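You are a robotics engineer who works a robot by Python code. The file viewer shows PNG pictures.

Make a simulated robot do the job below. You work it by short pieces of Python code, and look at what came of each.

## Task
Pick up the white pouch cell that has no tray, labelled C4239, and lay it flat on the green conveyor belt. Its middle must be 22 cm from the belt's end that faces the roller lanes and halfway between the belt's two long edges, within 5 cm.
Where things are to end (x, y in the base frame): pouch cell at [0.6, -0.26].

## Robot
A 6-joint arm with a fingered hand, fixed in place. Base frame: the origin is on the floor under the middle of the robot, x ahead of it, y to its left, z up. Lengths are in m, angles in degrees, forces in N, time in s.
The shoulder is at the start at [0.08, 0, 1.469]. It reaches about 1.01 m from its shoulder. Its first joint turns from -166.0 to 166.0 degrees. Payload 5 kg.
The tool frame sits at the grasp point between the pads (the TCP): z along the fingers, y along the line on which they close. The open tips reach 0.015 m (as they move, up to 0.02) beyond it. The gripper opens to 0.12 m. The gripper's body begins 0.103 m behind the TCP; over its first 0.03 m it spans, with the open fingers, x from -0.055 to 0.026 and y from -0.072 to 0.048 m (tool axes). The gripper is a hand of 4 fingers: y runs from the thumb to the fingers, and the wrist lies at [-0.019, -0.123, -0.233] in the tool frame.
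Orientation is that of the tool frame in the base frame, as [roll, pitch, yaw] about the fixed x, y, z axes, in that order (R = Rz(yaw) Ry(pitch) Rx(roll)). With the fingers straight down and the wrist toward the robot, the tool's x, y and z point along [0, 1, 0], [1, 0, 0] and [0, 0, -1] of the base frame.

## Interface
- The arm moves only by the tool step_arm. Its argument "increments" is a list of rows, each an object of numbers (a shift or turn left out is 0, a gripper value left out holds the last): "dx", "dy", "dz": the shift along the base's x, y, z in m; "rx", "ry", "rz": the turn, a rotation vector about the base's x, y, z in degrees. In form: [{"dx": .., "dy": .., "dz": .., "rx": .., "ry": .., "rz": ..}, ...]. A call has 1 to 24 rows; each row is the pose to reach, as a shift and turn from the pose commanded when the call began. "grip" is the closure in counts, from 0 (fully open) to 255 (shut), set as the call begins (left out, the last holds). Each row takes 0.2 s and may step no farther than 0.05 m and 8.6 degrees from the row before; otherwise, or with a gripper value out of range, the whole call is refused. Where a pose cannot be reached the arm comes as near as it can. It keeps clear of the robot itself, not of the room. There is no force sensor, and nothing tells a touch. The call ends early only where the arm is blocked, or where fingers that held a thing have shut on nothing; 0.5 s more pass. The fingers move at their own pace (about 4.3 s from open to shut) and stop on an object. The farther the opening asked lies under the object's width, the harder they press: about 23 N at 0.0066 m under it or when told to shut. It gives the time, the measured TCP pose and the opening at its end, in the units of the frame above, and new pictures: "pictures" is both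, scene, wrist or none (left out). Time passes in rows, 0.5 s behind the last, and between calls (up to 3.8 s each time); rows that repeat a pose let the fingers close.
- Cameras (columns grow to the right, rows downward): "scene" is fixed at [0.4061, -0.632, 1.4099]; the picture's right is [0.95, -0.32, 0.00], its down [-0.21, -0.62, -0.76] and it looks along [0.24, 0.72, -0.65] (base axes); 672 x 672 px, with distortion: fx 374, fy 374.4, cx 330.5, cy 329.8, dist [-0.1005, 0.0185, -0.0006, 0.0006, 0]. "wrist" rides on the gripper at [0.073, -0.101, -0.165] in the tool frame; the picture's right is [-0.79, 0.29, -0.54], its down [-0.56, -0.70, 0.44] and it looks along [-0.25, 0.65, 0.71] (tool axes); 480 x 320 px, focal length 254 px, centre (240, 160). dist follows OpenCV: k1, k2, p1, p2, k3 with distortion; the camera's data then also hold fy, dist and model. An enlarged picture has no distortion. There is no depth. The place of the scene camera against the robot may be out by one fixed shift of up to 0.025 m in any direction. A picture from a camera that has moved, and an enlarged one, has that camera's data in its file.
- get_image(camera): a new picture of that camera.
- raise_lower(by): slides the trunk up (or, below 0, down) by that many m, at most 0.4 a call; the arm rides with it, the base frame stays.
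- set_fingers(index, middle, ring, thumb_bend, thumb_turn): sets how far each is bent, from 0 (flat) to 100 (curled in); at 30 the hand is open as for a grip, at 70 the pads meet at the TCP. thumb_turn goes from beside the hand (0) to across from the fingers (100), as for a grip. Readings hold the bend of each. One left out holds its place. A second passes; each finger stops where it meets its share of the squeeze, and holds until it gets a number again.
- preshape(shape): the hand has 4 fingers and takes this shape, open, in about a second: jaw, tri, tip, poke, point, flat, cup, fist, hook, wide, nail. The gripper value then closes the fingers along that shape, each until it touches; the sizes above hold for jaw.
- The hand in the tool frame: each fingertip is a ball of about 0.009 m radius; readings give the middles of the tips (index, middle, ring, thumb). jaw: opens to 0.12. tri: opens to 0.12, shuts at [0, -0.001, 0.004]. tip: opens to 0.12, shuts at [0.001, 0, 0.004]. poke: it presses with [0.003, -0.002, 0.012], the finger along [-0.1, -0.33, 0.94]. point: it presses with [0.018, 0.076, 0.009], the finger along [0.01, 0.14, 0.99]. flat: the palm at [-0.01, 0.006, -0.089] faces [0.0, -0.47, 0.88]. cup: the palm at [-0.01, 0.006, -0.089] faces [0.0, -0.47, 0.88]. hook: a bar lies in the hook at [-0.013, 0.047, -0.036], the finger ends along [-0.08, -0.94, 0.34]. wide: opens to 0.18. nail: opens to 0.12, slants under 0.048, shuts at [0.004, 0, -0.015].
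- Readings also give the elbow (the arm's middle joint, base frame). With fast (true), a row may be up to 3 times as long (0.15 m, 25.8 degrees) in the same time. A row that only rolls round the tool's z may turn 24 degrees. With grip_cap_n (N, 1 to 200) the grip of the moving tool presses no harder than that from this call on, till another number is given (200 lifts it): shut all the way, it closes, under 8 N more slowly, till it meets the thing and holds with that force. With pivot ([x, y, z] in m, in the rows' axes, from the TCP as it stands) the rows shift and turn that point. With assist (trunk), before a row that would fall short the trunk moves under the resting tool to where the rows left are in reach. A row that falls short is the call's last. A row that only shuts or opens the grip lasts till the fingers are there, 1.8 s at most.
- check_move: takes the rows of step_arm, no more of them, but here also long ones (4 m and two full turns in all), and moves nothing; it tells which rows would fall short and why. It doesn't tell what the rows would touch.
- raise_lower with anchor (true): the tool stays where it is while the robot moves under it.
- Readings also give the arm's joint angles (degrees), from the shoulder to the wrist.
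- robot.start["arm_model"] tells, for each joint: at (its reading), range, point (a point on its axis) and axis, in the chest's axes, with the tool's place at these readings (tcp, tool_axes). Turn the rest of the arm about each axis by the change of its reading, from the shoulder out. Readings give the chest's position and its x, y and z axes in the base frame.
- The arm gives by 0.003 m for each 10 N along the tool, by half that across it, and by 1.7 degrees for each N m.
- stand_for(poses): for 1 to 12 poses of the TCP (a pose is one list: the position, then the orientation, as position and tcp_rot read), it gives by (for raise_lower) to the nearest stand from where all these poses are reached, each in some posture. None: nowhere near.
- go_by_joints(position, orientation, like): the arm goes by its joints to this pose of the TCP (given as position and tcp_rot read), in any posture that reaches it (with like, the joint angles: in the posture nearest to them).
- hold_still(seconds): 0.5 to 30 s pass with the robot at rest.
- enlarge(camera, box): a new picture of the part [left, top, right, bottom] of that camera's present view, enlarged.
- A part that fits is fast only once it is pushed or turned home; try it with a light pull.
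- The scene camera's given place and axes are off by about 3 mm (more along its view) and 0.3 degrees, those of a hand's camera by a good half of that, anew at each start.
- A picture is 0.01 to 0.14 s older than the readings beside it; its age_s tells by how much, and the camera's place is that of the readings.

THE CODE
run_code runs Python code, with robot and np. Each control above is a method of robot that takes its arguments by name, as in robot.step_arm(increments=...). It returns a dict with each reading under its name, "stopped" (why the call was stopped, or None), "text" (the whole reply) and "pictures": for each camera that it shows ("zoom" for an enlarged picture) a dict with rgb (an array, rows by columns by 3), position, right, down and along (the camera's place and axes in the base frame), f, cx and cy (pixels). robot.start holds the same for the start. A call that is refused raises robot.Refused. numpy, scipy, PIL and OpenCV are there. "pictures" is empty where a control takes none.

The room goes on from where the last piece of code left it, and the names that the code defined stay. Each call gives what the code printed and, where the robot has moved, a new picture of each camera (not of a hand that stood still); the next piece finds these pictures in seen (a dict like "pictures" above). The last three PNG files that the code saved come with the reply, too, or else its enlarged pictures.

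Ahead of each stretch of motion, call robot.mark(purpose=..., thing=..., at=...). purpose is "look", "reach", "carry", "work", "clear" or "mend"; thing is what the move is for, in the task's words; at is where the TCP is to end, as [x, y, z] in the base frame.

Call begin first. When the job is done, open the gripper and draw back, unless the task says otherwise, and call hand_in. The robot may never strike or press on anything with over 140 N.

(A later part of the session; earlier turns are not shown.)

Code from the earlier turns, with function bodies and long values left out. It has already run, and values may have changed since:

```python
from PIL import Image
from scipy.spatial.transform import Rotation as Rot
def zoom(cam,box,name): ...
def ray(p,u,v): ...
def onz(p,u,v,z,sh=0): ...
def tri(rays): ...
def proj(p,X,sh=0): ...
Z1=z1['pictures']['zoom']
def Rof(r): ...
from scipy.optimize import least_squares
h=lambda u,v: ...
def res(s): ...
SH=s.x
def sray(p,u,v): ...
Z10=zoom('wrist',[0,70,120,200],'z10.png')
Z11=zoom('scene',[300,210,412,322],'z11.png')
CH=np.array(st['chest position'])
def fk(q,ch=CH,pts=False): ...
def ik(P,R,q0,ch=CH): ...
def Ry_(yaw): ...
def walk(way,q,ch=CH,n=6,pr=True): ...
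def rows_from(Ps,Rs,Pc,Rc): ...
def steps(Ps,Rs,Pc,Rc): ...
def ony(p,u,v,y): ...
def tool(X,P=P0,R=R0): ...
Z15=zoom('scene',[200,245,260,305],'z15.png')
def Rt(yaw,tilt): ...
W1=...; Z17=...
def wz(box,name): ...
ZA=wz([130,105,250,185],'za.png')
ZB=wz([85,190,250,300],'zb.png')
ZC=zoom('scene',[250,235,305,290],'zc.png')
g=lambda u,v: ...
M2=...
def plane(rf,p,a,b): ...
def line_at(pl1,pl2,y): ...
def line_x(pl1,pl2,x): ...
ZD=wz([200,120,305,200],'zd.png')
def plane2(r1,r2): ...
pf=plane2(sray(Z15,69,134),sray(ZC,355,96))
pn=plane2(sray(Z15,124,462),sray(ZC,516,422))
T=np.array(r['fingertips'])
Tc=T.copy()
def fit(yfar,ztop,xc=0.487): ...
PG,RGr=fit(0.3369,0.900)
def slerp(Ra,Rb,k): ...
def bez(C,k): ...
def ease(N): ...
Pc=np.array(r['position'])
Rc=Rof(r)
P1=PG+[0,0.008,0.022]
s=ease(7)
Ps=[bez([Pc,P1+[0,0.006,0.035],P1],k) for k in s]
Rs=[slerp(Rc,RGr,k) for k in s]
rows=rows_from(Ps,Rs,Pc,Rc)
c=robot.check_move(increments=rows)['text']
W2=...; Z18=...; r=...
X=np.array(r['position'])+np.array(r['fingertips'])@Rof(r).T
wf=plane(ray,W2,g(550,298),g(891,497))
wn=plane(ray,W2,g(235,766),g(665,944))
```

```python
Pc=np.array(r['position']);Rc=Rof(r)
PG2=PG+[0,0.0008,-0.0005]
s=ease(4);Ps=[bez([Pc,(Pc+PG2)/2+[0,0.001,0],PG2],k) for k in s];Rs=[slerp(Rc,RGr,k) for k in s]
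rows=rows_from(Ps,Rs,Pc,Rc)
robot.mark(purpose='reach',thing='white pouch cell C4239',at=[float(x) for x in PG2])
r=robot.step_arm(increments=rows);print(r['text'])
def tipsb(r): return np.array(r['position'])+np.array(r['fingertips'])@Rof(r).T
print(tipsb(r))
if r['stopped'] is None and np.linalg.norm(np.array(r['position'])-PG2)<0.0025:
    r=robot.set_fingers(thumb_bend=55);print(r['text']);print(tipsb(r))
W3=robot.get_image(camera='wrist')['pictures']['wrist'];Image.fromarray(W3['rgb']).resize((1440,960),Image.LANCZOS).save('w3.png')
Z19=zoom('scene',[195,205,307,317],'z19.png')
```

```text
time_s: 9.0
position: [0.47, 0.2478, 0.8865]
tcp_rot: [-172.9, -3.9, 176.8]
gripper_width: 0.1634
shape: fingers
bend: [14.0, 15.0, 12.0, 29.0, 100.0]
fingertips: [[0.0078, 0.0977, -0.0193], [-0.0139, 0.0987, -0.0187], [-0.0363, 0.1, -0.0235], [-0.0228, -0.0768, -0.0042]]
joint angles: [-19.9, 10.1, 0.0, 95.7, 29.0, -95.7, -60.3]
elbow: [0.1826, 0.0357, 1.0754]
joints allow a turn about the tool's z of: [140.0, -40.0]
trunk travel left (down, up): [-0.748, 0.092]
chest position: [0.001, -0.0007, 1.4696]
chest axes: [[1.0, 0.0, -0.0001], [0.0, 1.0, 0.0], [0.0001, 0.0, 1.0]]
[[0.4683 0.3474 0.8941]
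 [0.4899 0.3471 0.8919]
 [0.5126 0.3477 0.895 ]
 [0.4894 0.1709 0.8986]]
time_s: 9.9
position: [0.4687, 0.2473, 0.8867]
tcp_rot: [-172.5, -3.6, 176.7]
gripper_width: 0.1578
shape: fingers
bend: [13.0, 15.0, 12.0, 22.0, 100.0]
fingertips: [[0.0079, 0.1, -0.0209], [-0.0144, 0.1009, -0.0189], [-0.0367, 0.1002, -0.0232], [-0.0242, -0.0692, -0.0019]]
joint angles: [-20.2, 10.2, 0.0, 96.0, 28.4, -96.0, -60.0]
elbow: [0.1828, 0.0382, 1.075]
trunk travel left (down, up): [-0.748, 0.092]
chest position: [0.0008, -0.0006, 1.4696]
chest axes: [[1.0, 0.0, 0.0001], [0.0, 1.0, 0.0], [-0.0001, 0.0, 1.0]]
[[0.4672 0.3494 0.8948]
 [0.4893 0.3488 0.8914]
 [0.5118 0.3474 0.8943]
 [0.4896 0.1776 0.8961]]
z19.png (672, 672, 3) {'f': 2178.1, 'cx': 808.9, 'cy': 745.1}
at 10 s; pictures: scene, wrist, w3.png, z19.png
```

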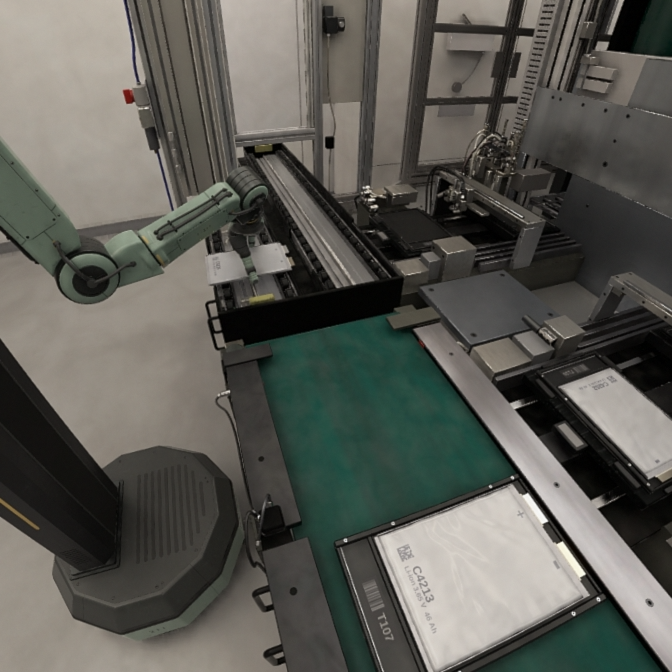

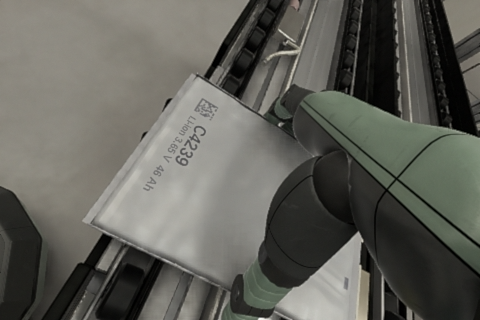

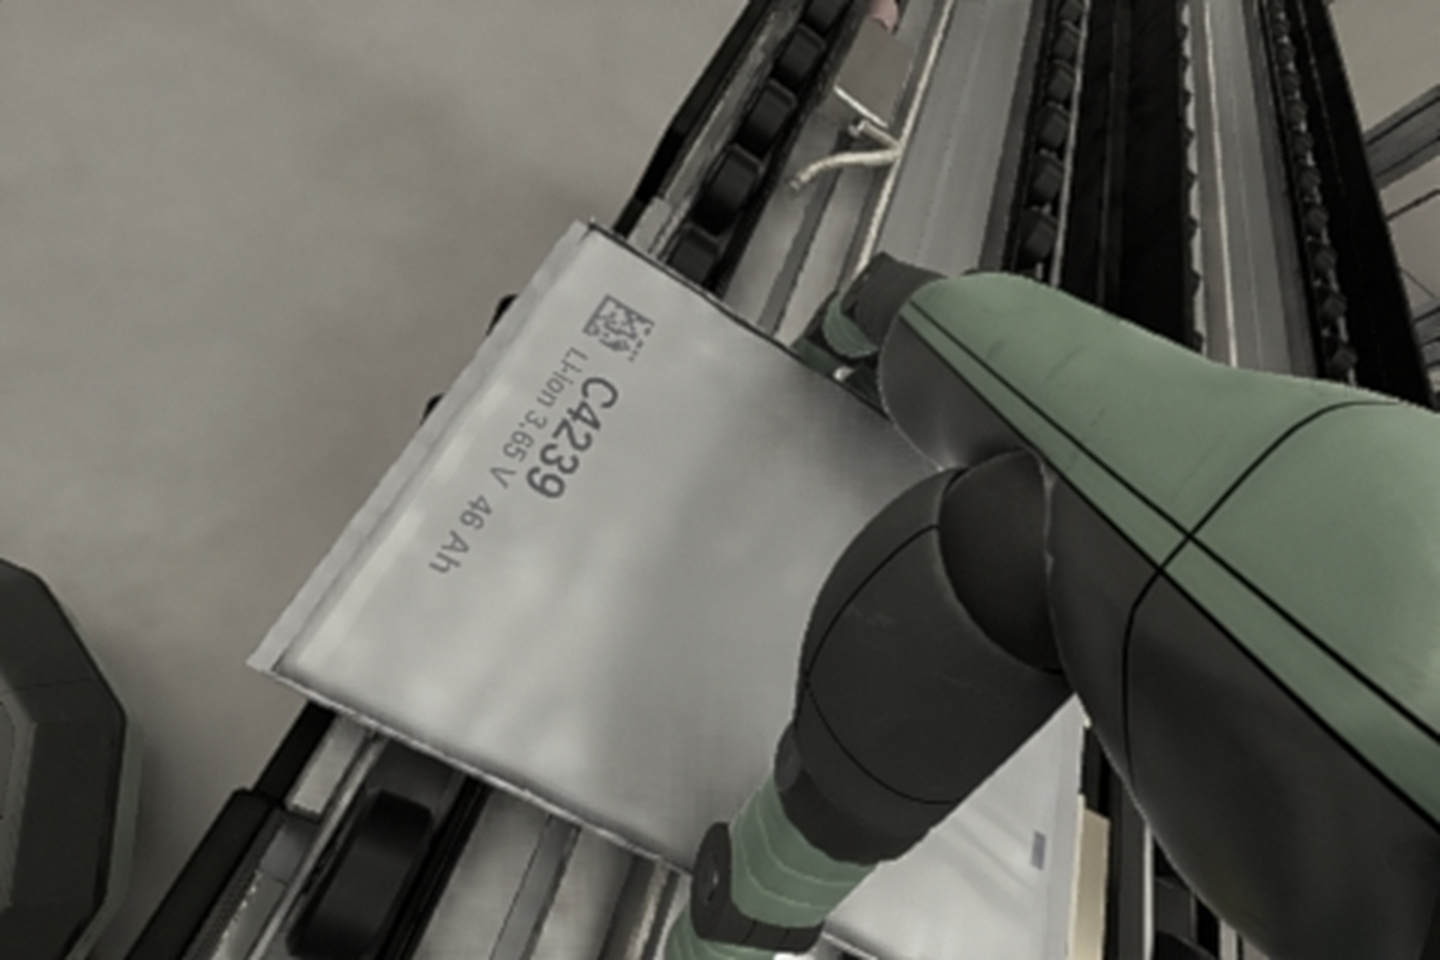

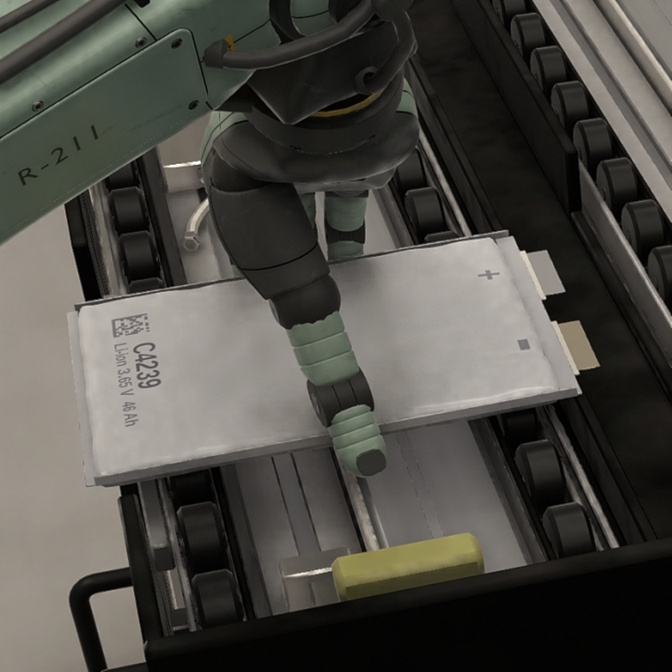

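```python
robot.mark(purpose='carry',thing='white pouch cell C4239',at=[0.585,-0.242,0.89])
r=robot.step_arm(increments=[{'dz':z} for z in (0.002,0.006,0.012,0.018,0.023,0.025)]);print(r['text']);print(tipsb(r))
W4=robot.get_image(camera='wrist')['pictures']['wrist'];Image.fromarray(W4['rgb']).resize((1440,960),Image.LANCZOS).save('w4.png')
Z20=zoom('scene',[195,205,307,317],'z20.png')
```

```text
time_s: 11.4
position: [0.4674, 0.2465, 0.9098]
tcp_rot: [-173.0, -3.9, 176.9]
gripper_width: 0.1368
shape: fingers
bend: [15.0, 16.0, 13.0, 32.0, 100.0]
fingertips: [[0.0081, 0.0966, -0.0184], [-0.0135, 0.098, -0.019], [-0.0363, 0.0983, -0.0232], [-0.0291, -0.0492, 0.0008]]
joint angles: [-19.9, 10.6, 0.0, 99.4, 29.3, -99.3, -58.4]
elbow: [0.1856, 0.0384, 1.0754]
joints allow a turn about the tool's z of: [140.0, -30.0]
trunk travel left (down, up): [-0.748, 0.092]
chest position: [0.0011, -0.0005, 1.4696]
chest axes: [[1.0, 0.0, -0.0001], [0.0, 1.0, -0.0001], [0.0001, 0.0001, 1.0]]
[[0.4651 0.3449 0.9168]
 [0.4867 0.3452 0.9158]
 [0.5097 0.3447 0.9184]
 [0.4941 0.1961 0.913 ]]
z20.png (672, 672, 3) {'f': 2178.1, 'cx': 808.9, 'cy': 745.1}
at 11 s; pictures: scene, wrist, w4.png, z20.png
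```

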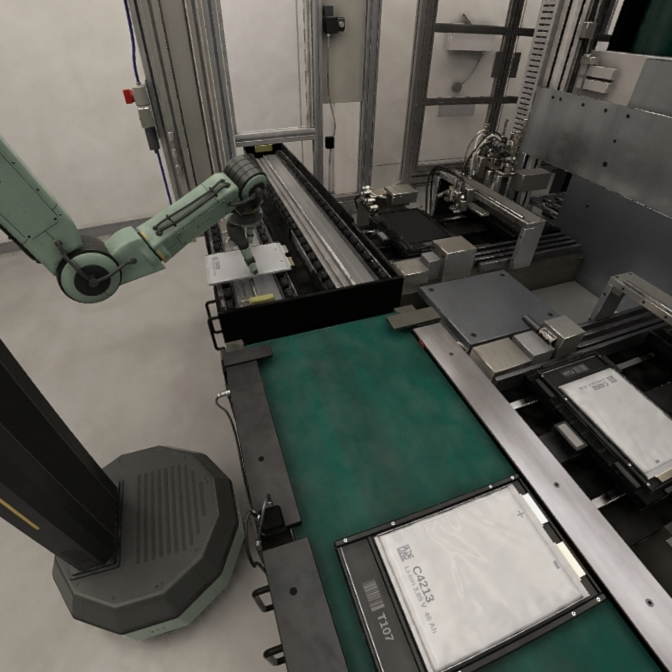

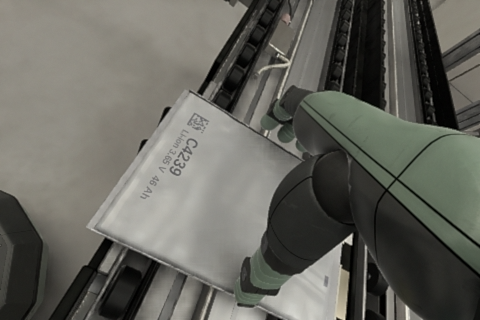

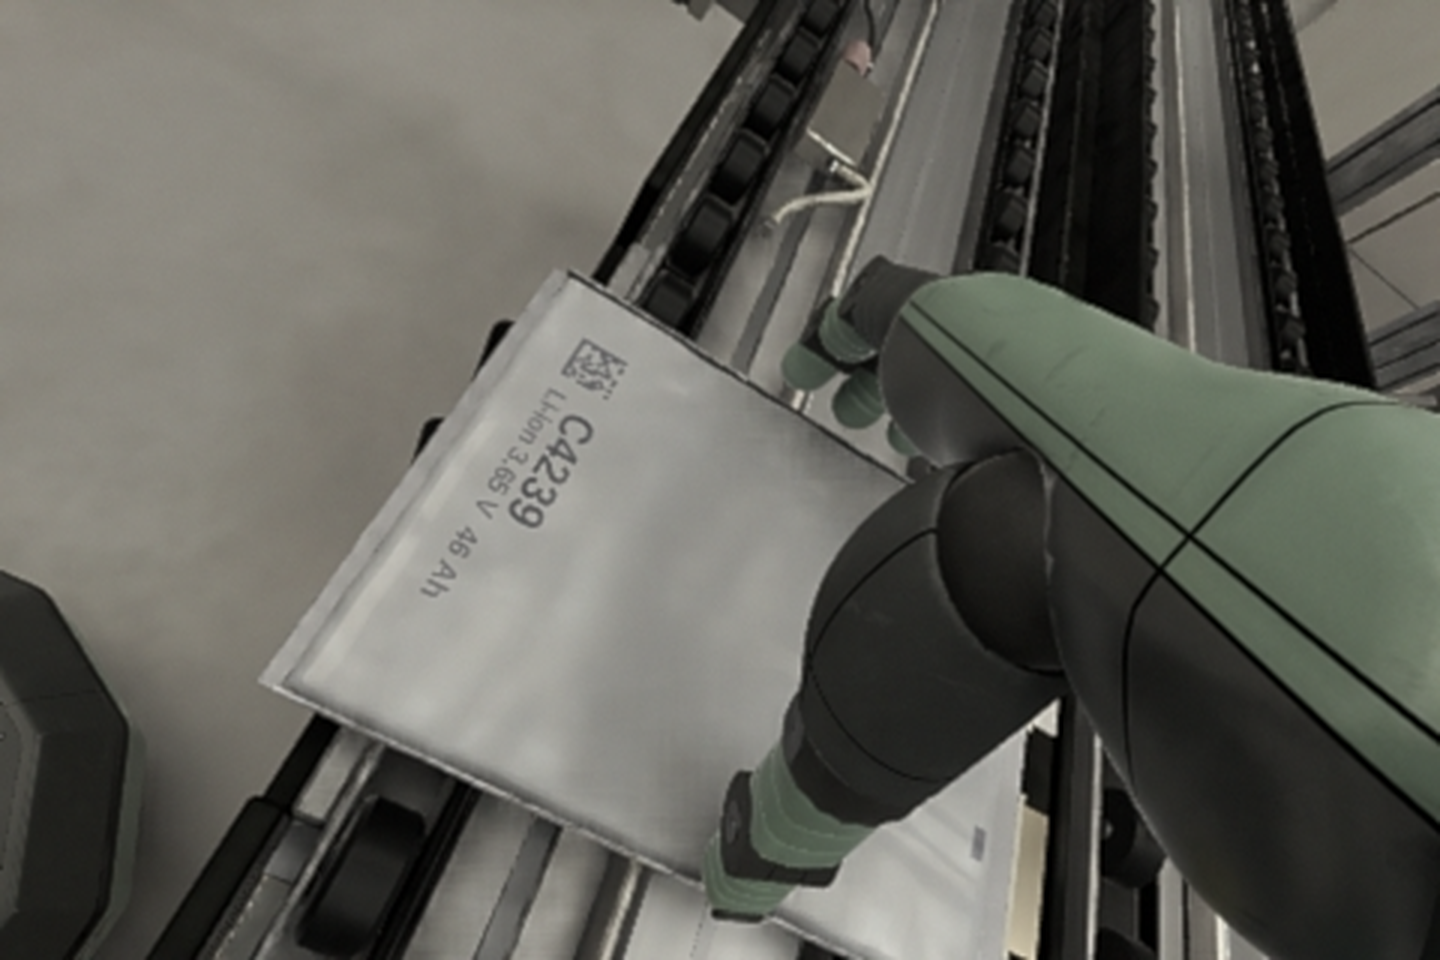

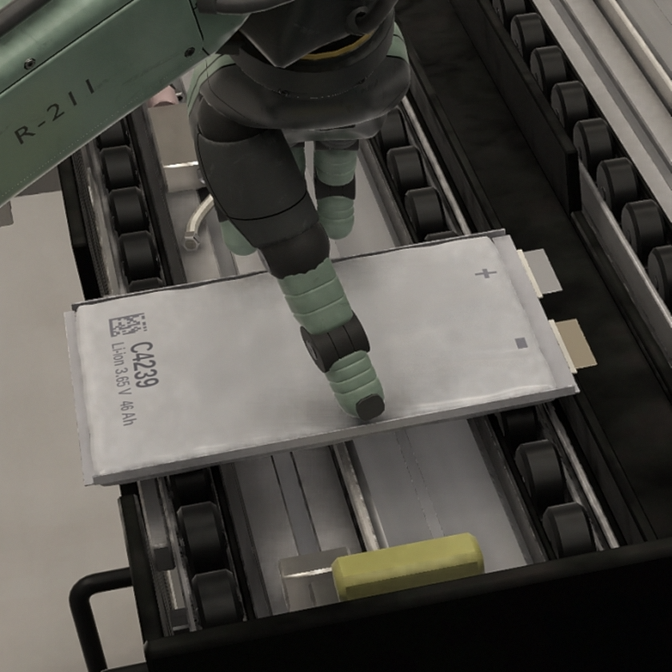

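```python
print('far',onz(W4,*g(570,268),0.8985),onz(W4,*g(912,482),0.901),'near',onz(W4,*g(272,688),0.8962),onz(W4,*g(700,886),0.899))
print('seam corners',onz(W4,*g(556,266),0.894),onz(W4,*g(259,681),0.893),onz(Z20,511,236,0.898,SH),onz(Z20,578,392,0.898,SH))
# right floor: stripe and right edge, from several views
def best_line(pls):
    A=np.array([[n[0],n[2]] for n,c in pls]);b=np.array([c-n[1]*0.38 for n,c in pls]);return np.linalg.lstsq(A,b,rcond=None)[0]
sp=plane2(sray(Z17,408,562),sray(Z1,287,65))
print('stripe',best_line([sp,plane(ray,ZD,g(750,570),g(958,118))]))
ZG=wz([215,40,365,170],'zg.png')
Z21=zoom('scene',[205,205,285,285],'z21.png')
for dz in (0,0.085):
  for tau in (50,60,70):
    q=np.array(r['joint angles']);print('trunk',dz,'tilt',tau)
    for k in np.linspace(0,1,5): q,e=ik(np.array([0.48,0.25+0.1*k,0.96]),Rt(179,7+(tau-7)*k),q,CH+[0,0,dz])
    for p in ([0.481,0.36,0.96],[0.481,0.35,0.895],[0.481,0.305,0.895],[0.481,0.29,1.02],[0.53,0.1,1.03],[0.595,-0.23,1.02],[0.595,-0.22,0.93]):
        q,e=ik(np.array(p),Rt(179,tau),q,CH+[0,0,dz]);print('  ',p,q.round(0),round(e,3),fk(q,CH+[0,0,dz],True)[2][5])
```

```text
far [0.3843 0.3459 0.8985] [0.5253 0.3443 0.901 ] near [0.381  0.1968 0.8962] [0.4918 0.1947 0.899 ]
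seam corners [0.3798 0.3474 0.894 ] [0.3775 0.1974 0.893 ] [0.5935 0.3444 0.898 ] [0.5894 0.1944 0.898 ]
stripe [0.5184 0.8506]
zg.png (320, 480, 3) {'f': 625.3, 'cx': 116.9, 'cy': 295.4}
z21.png (672, 672, 3) {'f': 3037.4, 'cx': 1042.5, 'cy': 1035.7}
trunk 0 tilt 50
   [0.481, 0.36, 0.96] [ -47.   38.    0.   63.   -9. -111.  -44.] 0.0 [0.5022 0.459  1.2039]
   [0.481, 0.35, 0.895] [ -47.   37.    0.   55.   -9. -101.  -43.] 0.0 [0.5022 0.449  1.1389]
   [0.481, 0.305, 0.895] [ -44.   31.    0.   65.  -10. -105.  -47.] 0.0 [0.5022 0.404  1.1389]
   [0.481, 0.29, 1.02] [ -43.   33.    0.   84.  -11. -125.  -52.] 0.0 [0.5022 0.389  1.2639]
   [0.53, 0.1, 1.03] [ -23.   25.    0.   99.  -15. -128.  -75.] 0.0 [0.5511 0.199  1.2739]
   [0.595, -0.23, 1.02] [  14.   30.    0.   89.  -14. -115. -109.] 0.0 [ 0.6161 -0.1309  1.2639]
   [0.595, -0.22, 0.93] [  13.   26.    0.   80.  -13. -103. -105.] 0.0 [ 0.6161 -0.1209  1.1739]
trunk 0 tilt 60
   [0.481, 0.36, 0.96] [ -50.   45.    0.   48.  -15. -110.  -42.] 0.0 [0.5029 0.4999 1.183 ]
   [0.481, 0.35, 0.895] [-49.  46.   0.  35. -15. -98. -40.] 0.0 [0.5029 0.4899 1.118 ]
   [0.481, 0.305, 0.895] [ -47.   37.    0.   51.  -16. -105.  -44.] 0.0 [0.5029 0.4449 1.118 ]
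   [0.481, 0.29, 1.02] [ -46.   36.    0.   74.  -19. -126.  -53.] 0.0 [0.5029 0.4299 1.243 ]
   [0.53, 0.1, 1.03] [ -27.   26.    0.   93.  -26. -128.  -76.] 0.0 [0.5518 0.2399 1.2529]
   [0.595, -0.23, 1.02] [   9.   27.    0.   89.  -24. -111. -108.] 0.0 [ 0.6168 -0.0901  1.2429]
   [0.595, -0.22, 0.93] [   8.   24.    0.   79.  -23.  -99. -102.] 0.0 [ 0.6168 -0.0801  1.1529]
trunk 0 tilt 70
   [0.481, 0.36, 0.96] [-52.  60.   0.  12. -19. -98. -36.] 0.004 [0.5028 0.5356 1.1559]
   [0.481, 0.35, 0.895] [-51.  55.   0.  12. -19. -91. -34.] 0.072 [0.4905 0.5112 1.1033]
   [0.481, 0.305, 0.895] [-49.  61.   0.  -3. -21. -85. -33.] 0.0 [0.5035 0.4814 1.0902]
   [0.481, 0.29, 1.02] [-48.  85.   0. -39. -22. -74. -30.] 0.0 [0.5035 0.4664 1.2152]
   [0.53, 0.1, 1.03] [-30.  94.   0. -63. -34. -55. -33.] 0.0 [0.5525 0.2764 1.2252]
   [0.595, -0.23, 1.02] [  6.  93.   0. -63. -55. -41. -48.] 0.0 [ 0.6175 -0.0536  1.2152]
   [0.595, -0.22, 0.93] [  5.  81.   0. -52. -55. -41. -47.] 0.0 [ 0.6175 -0.0436  1.1252]
trunk 0.085 tilt 50
   [0.481, 0.36, 0.96] [-47.  39.   0.  48.  -9. -96. -42.] 0.0 [0.5022 0.459  1.2039]
   [0.481, 0.35, 0.895] [-47.  43.   0.  28.  -9. -81. -40.] 0.0 [0.5022 0.449  1.1389]
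   [0.481, 0.305, 0.895] [-44.  33.   0.  47.  -9. -89. -44.] 0.0 [0.5022 0.404  1.1389]
   [0.481, 0.29, 1.02] [ -43.   30.    0.   74.  -10. -113.  -49.] 0.0 [0.5022 0.389  1.2639]
   [0.53, 0.1, 1.03] [ -23.   21.    0.   90.  -13. -116.  -71.] 0.0 [0.5511 0.199  1.2739]
   [0.595, -0.23, 1.02] [  14.   26.    0.   80.  -13. -103. -106.] 0.0 [ 0.6161 -0.1309  1.2639]
   [0.595, -0.22, 0.93] [  13.   25.    0.   67.  -13.  -89. -102.] 0.0 [ 0.6161 -0.1209  1.1739]
trunk 0.085 tilt 60
   [0.481, 0.36, 0.96] [-50.  55.   0.  12. -14. -85. -36.] 0.006 [0.5019 0.4986 1.1838]
   [0.481, 0.35, 0.895] [-49.  50.   0.  12. -15. -77. -35.] 0.09 [0.4865 0.4698 1.1326]
   [0.481, 0.305, 0.895] [-47.  49.   0.  12. -16. -79. -37.] 0.007 [0.5016 0.4435 1.1191]
   [0.481, 0.29, 1.02] [-46.  80.   0. -39. -18. -60. -32.] 0.0 [0.5029 0.4299 1.243 ]
   [0.53, 0.1, 1.03] [-27.  87.   0. -60. -31. -43. -36.] 0.0 [0.5519 0.2399 1.253 ]
   [0.595, -0.23, 1.02] [  9.  85.   0. -55. -44. -34. -61.] 0.0 [ 0.6169 -0.0901  1.243 ]
   [0.595, -0.22, 0.93] [  8.  72.   0. -40. -42. -36. -62.] 0.0 [ 0.6169 -0.0801  1.1529]
trunk 0.085 tilt 70
   [0.481, 0.36, 0.96] [-52.  54.   0.  12. -19. -88. -34.] 0.123 [0.4819 0.51   1.1773]
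   [0.481, 0.35, 0.895] [-51.  50.   0.  12. -19. -80. -33.] 0.208 [0.468  0.4814 1.1283]
   [0.481, 0.305, 0.895] [-49.  49.   0.  12. -20. -81. -34.] 0.123 [0.4818 0.4562 1.1135]
   [0.481, 0.29, 1.02] [-48.  72.   0. -24. -22. -76. -31.] 0.0 [0.5035 0.4664 1.2152]
   [0.53, 0.1, 1.03] [-30.  82.   0. -52. -35. -55. -32.] 0.0 [0.5525 0.2764 1.2252]
   [0.595, -0.23, 1.02] [  6.  81.   0. -52. -56. -41. -47.] 0.0 [ 0.6175 -0.0536  1.2152]
   [0.595, -0.22, 0.93] [  5.  67.   0. -35. -53. -43. -51.] 0.0 [ 0.6175 -0.0436  1.1252]
at 11 s; pictures: zg.png, z21.png
```

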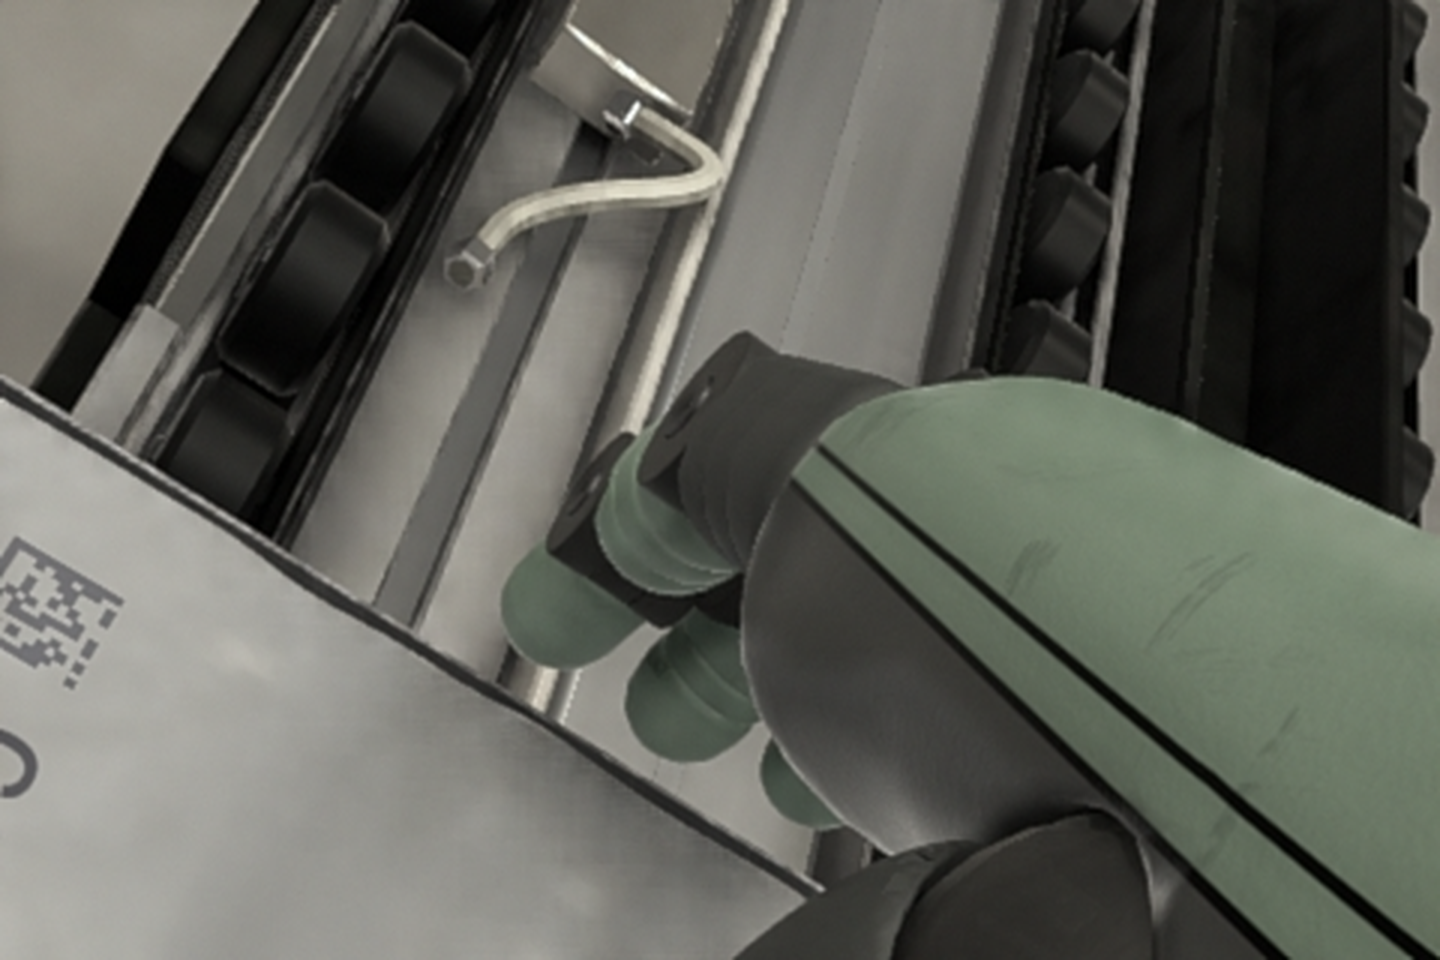

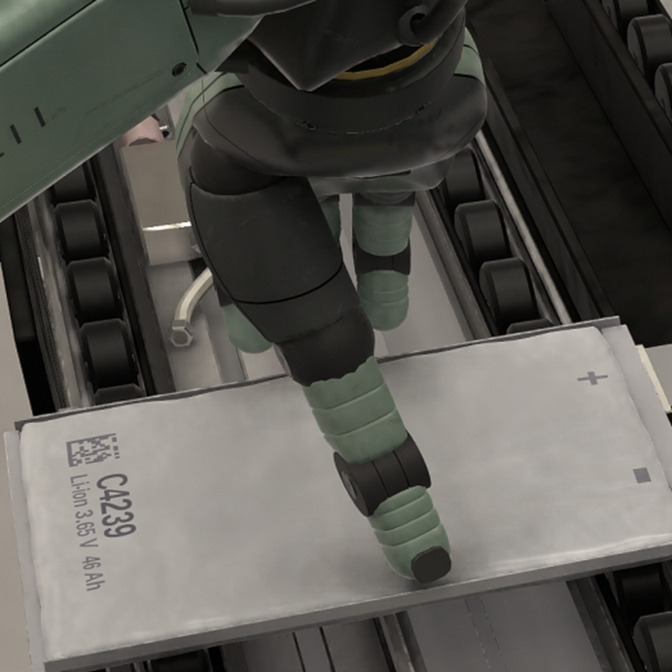

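```python
print('at grip far',onz(W3,*g(592,221),0.8985),onz(W3,*g(886,415),0.900),'near',onz(W3,*g(262,673),0.8962),onz(W3,*g(690,877),0.899))
print('qr1',tri([sray(Z19,112,317),ray(W3,*g(606,294))]),tri([sray(Z20,109,316),ray(W4,*g(585,338))]))
print('seam near',tri([sray(Z19,86,487),ray(W3,*g(246,660))]),tri([sray(Z20,85,485),ray(W4,*g(259,681))]))
print('thumb IP disc',tri([sray(Z19,318,405),ray(W3,*g(712,880))]))
# second lane's right floor end, seen at the start by both cameras
for z in (0.84,0.85,0.86): print(z,onz(Z10,*h(175,349),z),onz(Z10,*h(30,462),z),onz(Z10,*h(108,422),z),'scene',onz(Z11,450,425,z,SH),onz(Z11,378,436,z,SH))
print('hose end',tri([sray(Z21,181,338),ray(ZG,*g(463,269))]))
print('block corner',tri([sray(Z21,143,230),ray(ZG,*g(570,27))]))
for z in (0.84,0.85,0.86): print(z,'right edge',onz(ZD,*g(930,705),z),onz(ZG,*g(918,380),z),onz(Z21,466,338,z,SH),'stripe',onz(ZG,*g(798,345),z),onz(ZD,*g(750,570),z),onz(Z1,335,200,z,SH))
def T2(yaw,tau,roll=0): return Rot.from_euler('y',roll,degrees=True).as_matrix()@Rt(yaw,tau)
for dz in (0,0.045,0.085):
  for tau in (45,55,65,80,90):
    out=[]
    for p in ([0.481,0.36,0.9],[0.481,0.31,0.895],[0.481,0.28,0.96],[0.49,0.2,1.0],[0.56,0.1,1.0],[0.6,0,1.0],[0.595,-0.23,0.98],[0.595,-0.22,0.93]):
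        q,e=ik(np.array(p),Rt(179,tau),[-30,30,0,80,-15,-110,-60],CH+[0,0,dz]);out.append((int(q[3]),int(q[5])) if e<1e-4 else None)
    print(dz,tau,out)
```

```text
at grip far [0.3855 0.345  0.8985] [0.4958 0.3422 0.9   ] near [0.3809 0.197  0.8962] [0.4782 0.1939 0.899 ]
qr1 (array([0.401 , 0.322 , 0.9004]), [np.float64(0.0011810950555061707), np.float64(0.0011810950555061095)]) (array([0.4004, 0.3225, 0.9009]), [np.float64(0.000588282805667151), np.float64(0.0005882828056672513)])
seam near (array([0.3776, 0.1986, 0.8913]), [np.float64(0.0011763442527558741), np.float64(0.001176344252755918)]) (array([0.3781, 0.1974, 0.8929]), [np.float64(0.000580409278187052), np.float64(0.0005804092781870541)])
thumb IP disc (array([0.4774, 0.1935, 0.9137]), [np.float64(0.0008089337003911099), np.float64(0.0008089337003911725)])
0.84 [0.8044 0.1087 0.84  ] [0.7482 0.1094 0.84  ] [0.7712 0.104  0.84  ] scene [0.8138 0.1579 0.84  ] [0.7788 0.1601 0.84  ]
0.85 [0.8001 0.1049 0.85  ] [0.7451 0.1056 0.85  ] [0.7676 0.1003 0.85  ] scene [0.8068 0.1441 0.85  ] [0.7725 0.1463 0.85  ]
0.86 [0.7959 0.1011 0.86  ] [0.742  0.1018 0.86  ] [0.7641 0.0966 0.86  ] scene [0.7998 0.1304 0.86  ] [0.7662 0.1325 0.86  ]
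hose end (array([0.4466, 0.4803, 0.8499]), [np.float64(0.00034647967251278506), np.float64(0.000346479672512739)])
block corner (array([0.4427, 0.549 , 0.8634]), [np.float64(0.00024563720206316854), np.float64(0.00024563720206304847)])
0.84 right edge [0.5556 0.3839 0.84  ] [0.5598 0.5547 0.84  ] [0.5519 0.4649 0.84  ] stripe [0.5267 0.5384 0.84  ] [0.5225 0.3833 0.84  ] [0.5184 0.4584 0.84  ]
0.85 right edge [0.5508 0.3763 0.85  ] [0.5536 0.5395 0.85  ] [0.5496 0.4457 0.85  ] stripe [0.5218 0.5238 0.85  ] [0.5187 0.3757 0.85  ] [0.5167 0.4394 0.85  ]
0.86 right edge [0.5459 0.3686 0.86  ] [0.5474 0.5244 0.86  ] [0.5473 0.4265 0.86  ] stripe [0.5169 0.5093 0.86  ] [0.5149 0.3681 0.86  ] [0.515  0.4203 0.86  ]
0 45 [(60, -101), (70, -104), (83, -116), (96, -124), (92, -121), (89, -118), (84, -111), (79, -104)]
0 55 [(44, -100), (57, -105), (74, -117), (89, -125), (87, -121), (85, -117), (85, -107), (79, -100)]
0 65 [None, (39, -102), (62, -117), (81, -126), (80, -120), (80, -115), (83, -103), (77, -97)]
0 80 [None, None, (36, -114), (66, -125), (67, -118), (69, -112), (78, -97), (70, -92)]
0 90 [None, None, None, (53, -124), (56, -117), (60, -110), (72, -94), (62, -89)]
0.045 45 [(51, -92), (62, -96), (78, -109), (92, -118), (88, -114), (84, -112), (79, -104), (73, -97)]
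0.045 55 [(27, -88), (47, -96), (67, -110), (84, -119), (82, -114), (80, -110), (79, -101), (73, -94)]
0.045 65 [None, None, (54, -110), (75, -119), (74, -114), (74, -109), (77, -97), (70, -90)]
0.045 80 [None, None, None, (58, -119), (59, -112), (62, -106), (70, -92), (60, -86)]
0.045 90 [None, None, None, (41, -117), (45, -111), (50, -105), (63, -89), (50, -84)]
0.085 45 [(39, -84), (53, -89), (72, -103), (87, -111), (83, -108), (79, -105), (74, -98), (66, -90)]
0.085 55 [None, (33, -86), (60, -103), (79, -113), (77, -108), (75, -104), (74, -95), (65, -87)]
0.085 65 [None, None, (44, -102), (69, -113), (68, -108), (68, -103), (71, -91), (62, -84)]
0.085 80 [None, None, None, (48, -112), (50, -106), (54, -101), (63, -86), (50, -80)]
0.085 90 [None, None, None, (20, -106), (30, -103), (38, -99), (53, -84), (35, -77)]
at 11 s; pictures: none, as the robot has not moved
```

```python
way=[([0.479,0.30,0.97],179,25),([0.479,0.35,0.94],179,50),([0.479,0.35,0.905],179,52),([0.479,0.318,0.899],179,57),
([0.479,0.30,0.96],179,55),([0.479,0.275,0.99],179,45),([0.479,0.275,1.01],179,40),([0.52,0.26,1.03],179,35),([0.60,0.16,1.06],179,35),([0.64,0.05,1.06],179,37),([0.63,-0.1,1.06],179,40),([0.6,-0.25,1.03],179,40),([0.595,-0.22,0.93],179,55),([0.595,-0.16,0.93],179,35),([0.595,-0.13,1.03],179,40)]
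for dz in (0.06,0.075,0.088):
    print(dz)
    for p,y,t in way:
        q,e=ik(np.array(p),Rt(y,t),[-30,30,0,80,-15,-110,-60],CH+[0,0,dz]);print('  ',p,y,t,q.round(0),round(e,3))
```

```text
0.06
   [0.479, 0.3, 0.97] 179 25 [ -35.   20.    0.   89.   10. -102.  -52.] 0.0
   [0.479, 0.35, 0.94] 179 50 [-47.  37.   0.  52.  -9. -99. -43.] 0.0
   [0.479, 0.35, 0.905] 179 52 [-48.  41.   0.  39. -10. -91. -41.] 0.0
   [0.479, 0.318, 0.899] 179 57 [-47.  40.   0.  38. -13. -92. -41.] 0.0
   [0.479, 0.3, 0.96] 179 55 [ -45.   33.    0.   62.  -13. -107.  -46.] 0.0
   [0.479, 0.275, 0.99] 179 45 [ -40.   26.    0.   81.   -6. -112.  -51.] 0.0
   [0.479, 0.275, 1.01] 179 40 [ -38.   24.    0.   88.   -3. -114.  -52.] 0.0
   [0.52, 0.26, 1.03] 179 35 [ -33.   27.    0.   88.    2. -114.  -56.] 0.0
   [0.6, 0.16, 1.06] 179 35 [ -20.   32.    0.   84.    2. -115.  -68.] 0.0
   [0.64, 0.05, 1.06] 179 37 [  -9.   34.    0.   80.    0. -114.  -80.] 0.0
   [0.63, -0.1, 1.06] 179 40 [   4.   32.    0.   84.   -3. -116.  -95.] 0.0
   [0.6, -0.25, 1.03] 179 40 [  20.   31.    0.   80.   -3. -110. -110.] 0.0
   [0.595, -0.22, 0.93] 179 55 [  11.   24.    0.   70.  -18.  -92. -101.] 0.0
   [0.595, -0.16, 0.93] 179 35 [  13.   25.    0.   74.    2.  -99. -102.] 0.0
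   [0.595, -0.13, 1.03] 179 40 [   8.   26.    0.   88.   -3. -114.  -98.] 0.0
0.075
   [0.479, 0.3, 0.97] 179 25 [-35.  19.   0.  88.  10. -99. -52.] 0.0
   [0.479, 0.35, 0.94] 179 50 [-47.  37.   0.  49.  -9. -96. -42.] 0.0
   [0.479, 0.35, 0.905] 179 52 [-48.  42.   0.  33. -10. -87. -40.] 0.0
   [0.479, 0.318, 0.899] 179 57 [-47.  42.   0.  31. -13. -88. -40.] 0.0
   [0.479, 0.3, 0.96] 179 55 [ -45.   33.    0.   59.  -13. -104.  -46.] 0.0
   [0.479, 0.275, 0.99] 179 45 [ -40.   25.    0.   79.   -6. -110.  -51.] 0.0
   [0.479, 0.275, 1.01] 179 40 [ -38.   24.    0.   86.   -2. -112.  -52.] 0.0
   [0.52, 0.26, 1.03] 179 35 [ -33.   26.    0.   86.    2. -111.  -56.] 0.0
   [0.6, 0.16, 1.06] 179 35 [ -20.   32.    0.   82.    2. -113.  -68.] 0.0
   [0.64, 0.05, 1.06] 179 37 [  -9.   34.    0.   79.    0. -112.  -80.] 0.0
   [0.63, -0.1, 1.06] 179 40 [   4.   31.    0.   82.   -3. -113.  -95.] 0.0
   [0.6, -0.25, 1.03] 179 40 [  20.   30.    0.   79.   -3. -108. -110.] 0.0
   [0.595, -0.22, 0.93] 179 55 [  11.   24.    0.   68.  -18.  -89. -100.] 0.0
   [0.595, -0.16, 0.93] 179 35 [  13.   25.    0.   71.    2.  -97. -102.] 0.0
   [0.595, -0.13, 1.03] 179 40 [   8.   26.    0.   87.   -3. -112.  -98.] 0.0
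0.088
   [0.479, 0.3, 0.97] 179 25 [-35.  19.   0.  86.  10. -97. -53.] 0.0
   [0.479, 0.35, 0.94] 179 50 [-47.  38.   0.  45.  -9. -93. -42.] 0.0
   [0.479, 0.35, 0.905] 179 52 [-48.  45.   0.  26. -10. -82. -39.] 0.0
   [0.479, 0.318, 0.899] 179 57 [-47.  45.   0.  22. -13. -82. -39.] 0.0
   [0.479, 0.3, 0.96] 179 55 [ -45.   33.    0.   56.  -13. -102.  -45.] 0.0
   [0.479, 0.275, 0.99] 179 45 [ -40.   25.    0.   77.   -6. -108.  -51.] 0.0
   [0.479, 0.275, 1.01] 179 40 [ -38.   24.    0.   84.   -2. -110.  -51.] 0.0
   [0.52, 0.26, 1.03] 179 35 [ -33.   26.    0.   85.    2. -109.  -56.] 0.0
   [0.6, 0.16, 1.06] 179 35 [ -20.   31.    0.   81.    2. -111.  -69.] 0.0
   [0.64, 0.05, 1.06] 179 37 [  -9.   33.    0.   77.    0. -110.  -80.] 0.0
   [0.63, -0.1, 1.06] 179 40 [   4.   31.    0.   81.   -3. -112.  -95.] 0.0
   [0.6, -0.25, 1.03] 179 40 [  20.   30.    0.   77.   -3. -106. -110.] 0.0
   [0.595, -0.22, 0.93] 179 55 [ 11.  25.   0.  65. -18. -87. -99.] 0.0
   [0.595, -0.16, 0.93] 179 35 [  13.   25.    0.   69.    2.  -95. -102.] 0.0
   [0.595, -0.13, 1.03] 179 40 [   8.   25.    0.   85.   -3. -110.  -98.] 0.0
at 11 s; pictures: none, as the robot has not moved
```

```python
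robot.mark(purpose='mend',thing='white pouch cell C4239',at=[0.479,0.318,0.899])
r=robot.raise_lower(by=0.07);print(r['text'])
Pc=np.array(r['position']);Rc=Rof(r)
P1=np.array([0.479,0.352,0.942]);R1=Rt(179,52)
s=ease(15);Ps=[bez([Pc,[0.476,0.33,0.985],P1],k) for k in s];Rs=[slerp(Rc,R1,k) for k in s]
rows=rows_from(Ps,Rs,Pc,Rc)
c=robot.check_move(increments=rows)['text'];print(c)
# lowest fingertip on the way if the fingers close at the slow pace
for i,(p,R) in enumerate(zip(Ps,Rs)):
    hw=max(0.03,0.098-0.014*0.2*(i+1))
    print(i,p+R@[-0.014,hw,0.005],p+R@[0,-hw,0.005])
```

```text
time_s: 12.8
position: [0.4681, 0.2487, 0.9802]
tcp_rot: [-173.0, -3.9, 176.9]
gripper_width: 0.1365
shape: fingers
bend: [15.0, 16.0, 13.0, 23.0, 100.0]
fingertips: [[0.0081, 0.0966, -0.0184], [-0.0135, 0.098, -0.019], [-0.0363, 0.0983, -0.0232], [-0.0291, -0.0466, 0.001]]
joint angles: [-20.0, 10.6, 0.0, 99.2, 29.3, -99.2, -58.4]
elbow: [0.1871, 0.0388, 1.1466]
trunk travel left (down, up): [-0.818, 0.022]
chest position: [0.0, -0.0001, 1.539]
chest axes: [[1.0, 0.0, -0.0001], [0.0, 1.0, 0.0], [0.0001, 0.0, 1.0]]
every row is in reach
fingertips at the last pose, as now bent (base frame): [[0.472, 0.426, 0.878], [0.494, 0.426, 0.877], [0.516, 0.429, 0.879], [0.508, 0.32, 0.98]]
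0 [0.4861 0.3436 0.9619] [0.4637 0.1558 0.9879]
1 [0.4864 0.3461 0.96  ] [0.4646 0.1645 0.9904]
2 [0.4869 0.3509 0.9568] [0.4658 0.1763 0.9939]
3 [0.4875 0.3572 0.9526] [0.4673 0.1903 0.9979]
4 [0.4882 0.3641 0.9472] [0.4689 0.2057 1.0016]
5 [0.489  0.3708 0.941 ] [0.4705 0.2218 1.0045]
6 [0.4898 0.3767 0.934 ] [0.4721 0.2379 1.0063]
7 [0.4906 0.3813 0.9266] [0.4735 0.2533 1.0065]
8 [0.4913 0.3845 0.9191] [0.4748 0.2674 1.0053]
9 [0.492  0.3863 0.9118] [0.4759 0.28   1.0026]
10 [0.4925 0.3868 0.9051] [0.4768 0.2907 0.9988]
11 [0.493  0.3864 0.8996] [0.4774 0.2995 0.9944]
12 [0.4933 0.3854 0.8957] [0.4779 0.3062 0.9899]
13 [0.4935 0.3839 0.894 ] [0.4782 0.3109 0.9859]
14 [0.4935 0.3823 0.8948] [0.4783 0.3136 0.9831]
at 13 s; pictures: scene, wrist
```

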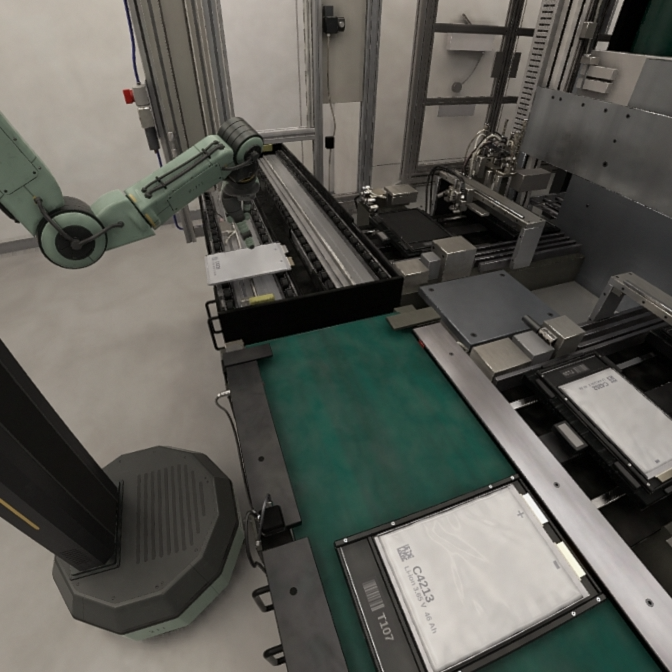

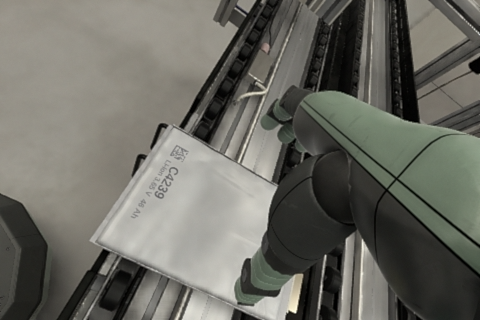

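```python
P1=np.array([0.479,0.352,0.947])
Ps=[bez([Pc,[0.476,0.33,0.985],P1],k) for k in s]
rows=rows_from(Ps,Rs,Pc,Rc)
r=robot.step_arm(increments=rows,grip=195);print(r['text']);print(tipsb(r))
def wpic(name):
    w=robot.get_image(camera='wrist')['pictures']['wrist'];Image.fromarray(w['rgb']).resize((1440,960),Image.LANCZOS).save(name);return w
W5=wpic('w5.png')
Z22=zoom('scene',[195,190,307,302],'z22.png')
```

```text
time_s: 16.2
position: [0.48, 0.3519, 0.9477]
tcp_rot: [-128.0, -0.4, 179.0]
gripper_width: 0.0438
shape: wide
bend: [56.0, 56.0, 56.0, 55.0, 100.0]
fingertips: [[0.0083, 0.0305, 0.0049], [-0.0142, 0.0305, 0.0045], [-0.0349, 0.0306, -0.0002], [0.0002, -0.0302, 0.0024]]
joint angles: [-47.4, 39.1, 0.0, 47.5, -9.7, -97.9, -42.2]
elbow: [0.2739, 0.2088, 1.2476]
joints allow a turn about the tool's z of: [90.0, -20.0]
trunk travel left (down, up): [-0.818, 0.022]
chest position: [0.0002, -0.0, 1.539]
chest axes: [[1.0, 0.0, -0.0002], [0.0, 1.0, -0.0002], [0.0002, 0.0002, 1.0]]
[[0.4718 0.367  0.9207]
 [0.4943 0.3669 0.9208]
 [0.5151 0.3703 0.9235]
 [0.4796 0.3314 0.97  ]]
z22.png (672, 672, 3) {'f': 2171.0, 'cx': 808.5, 'cy': 833.0}
at 16 s; pictures: scene, wrist, w5.png, z22.png
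```

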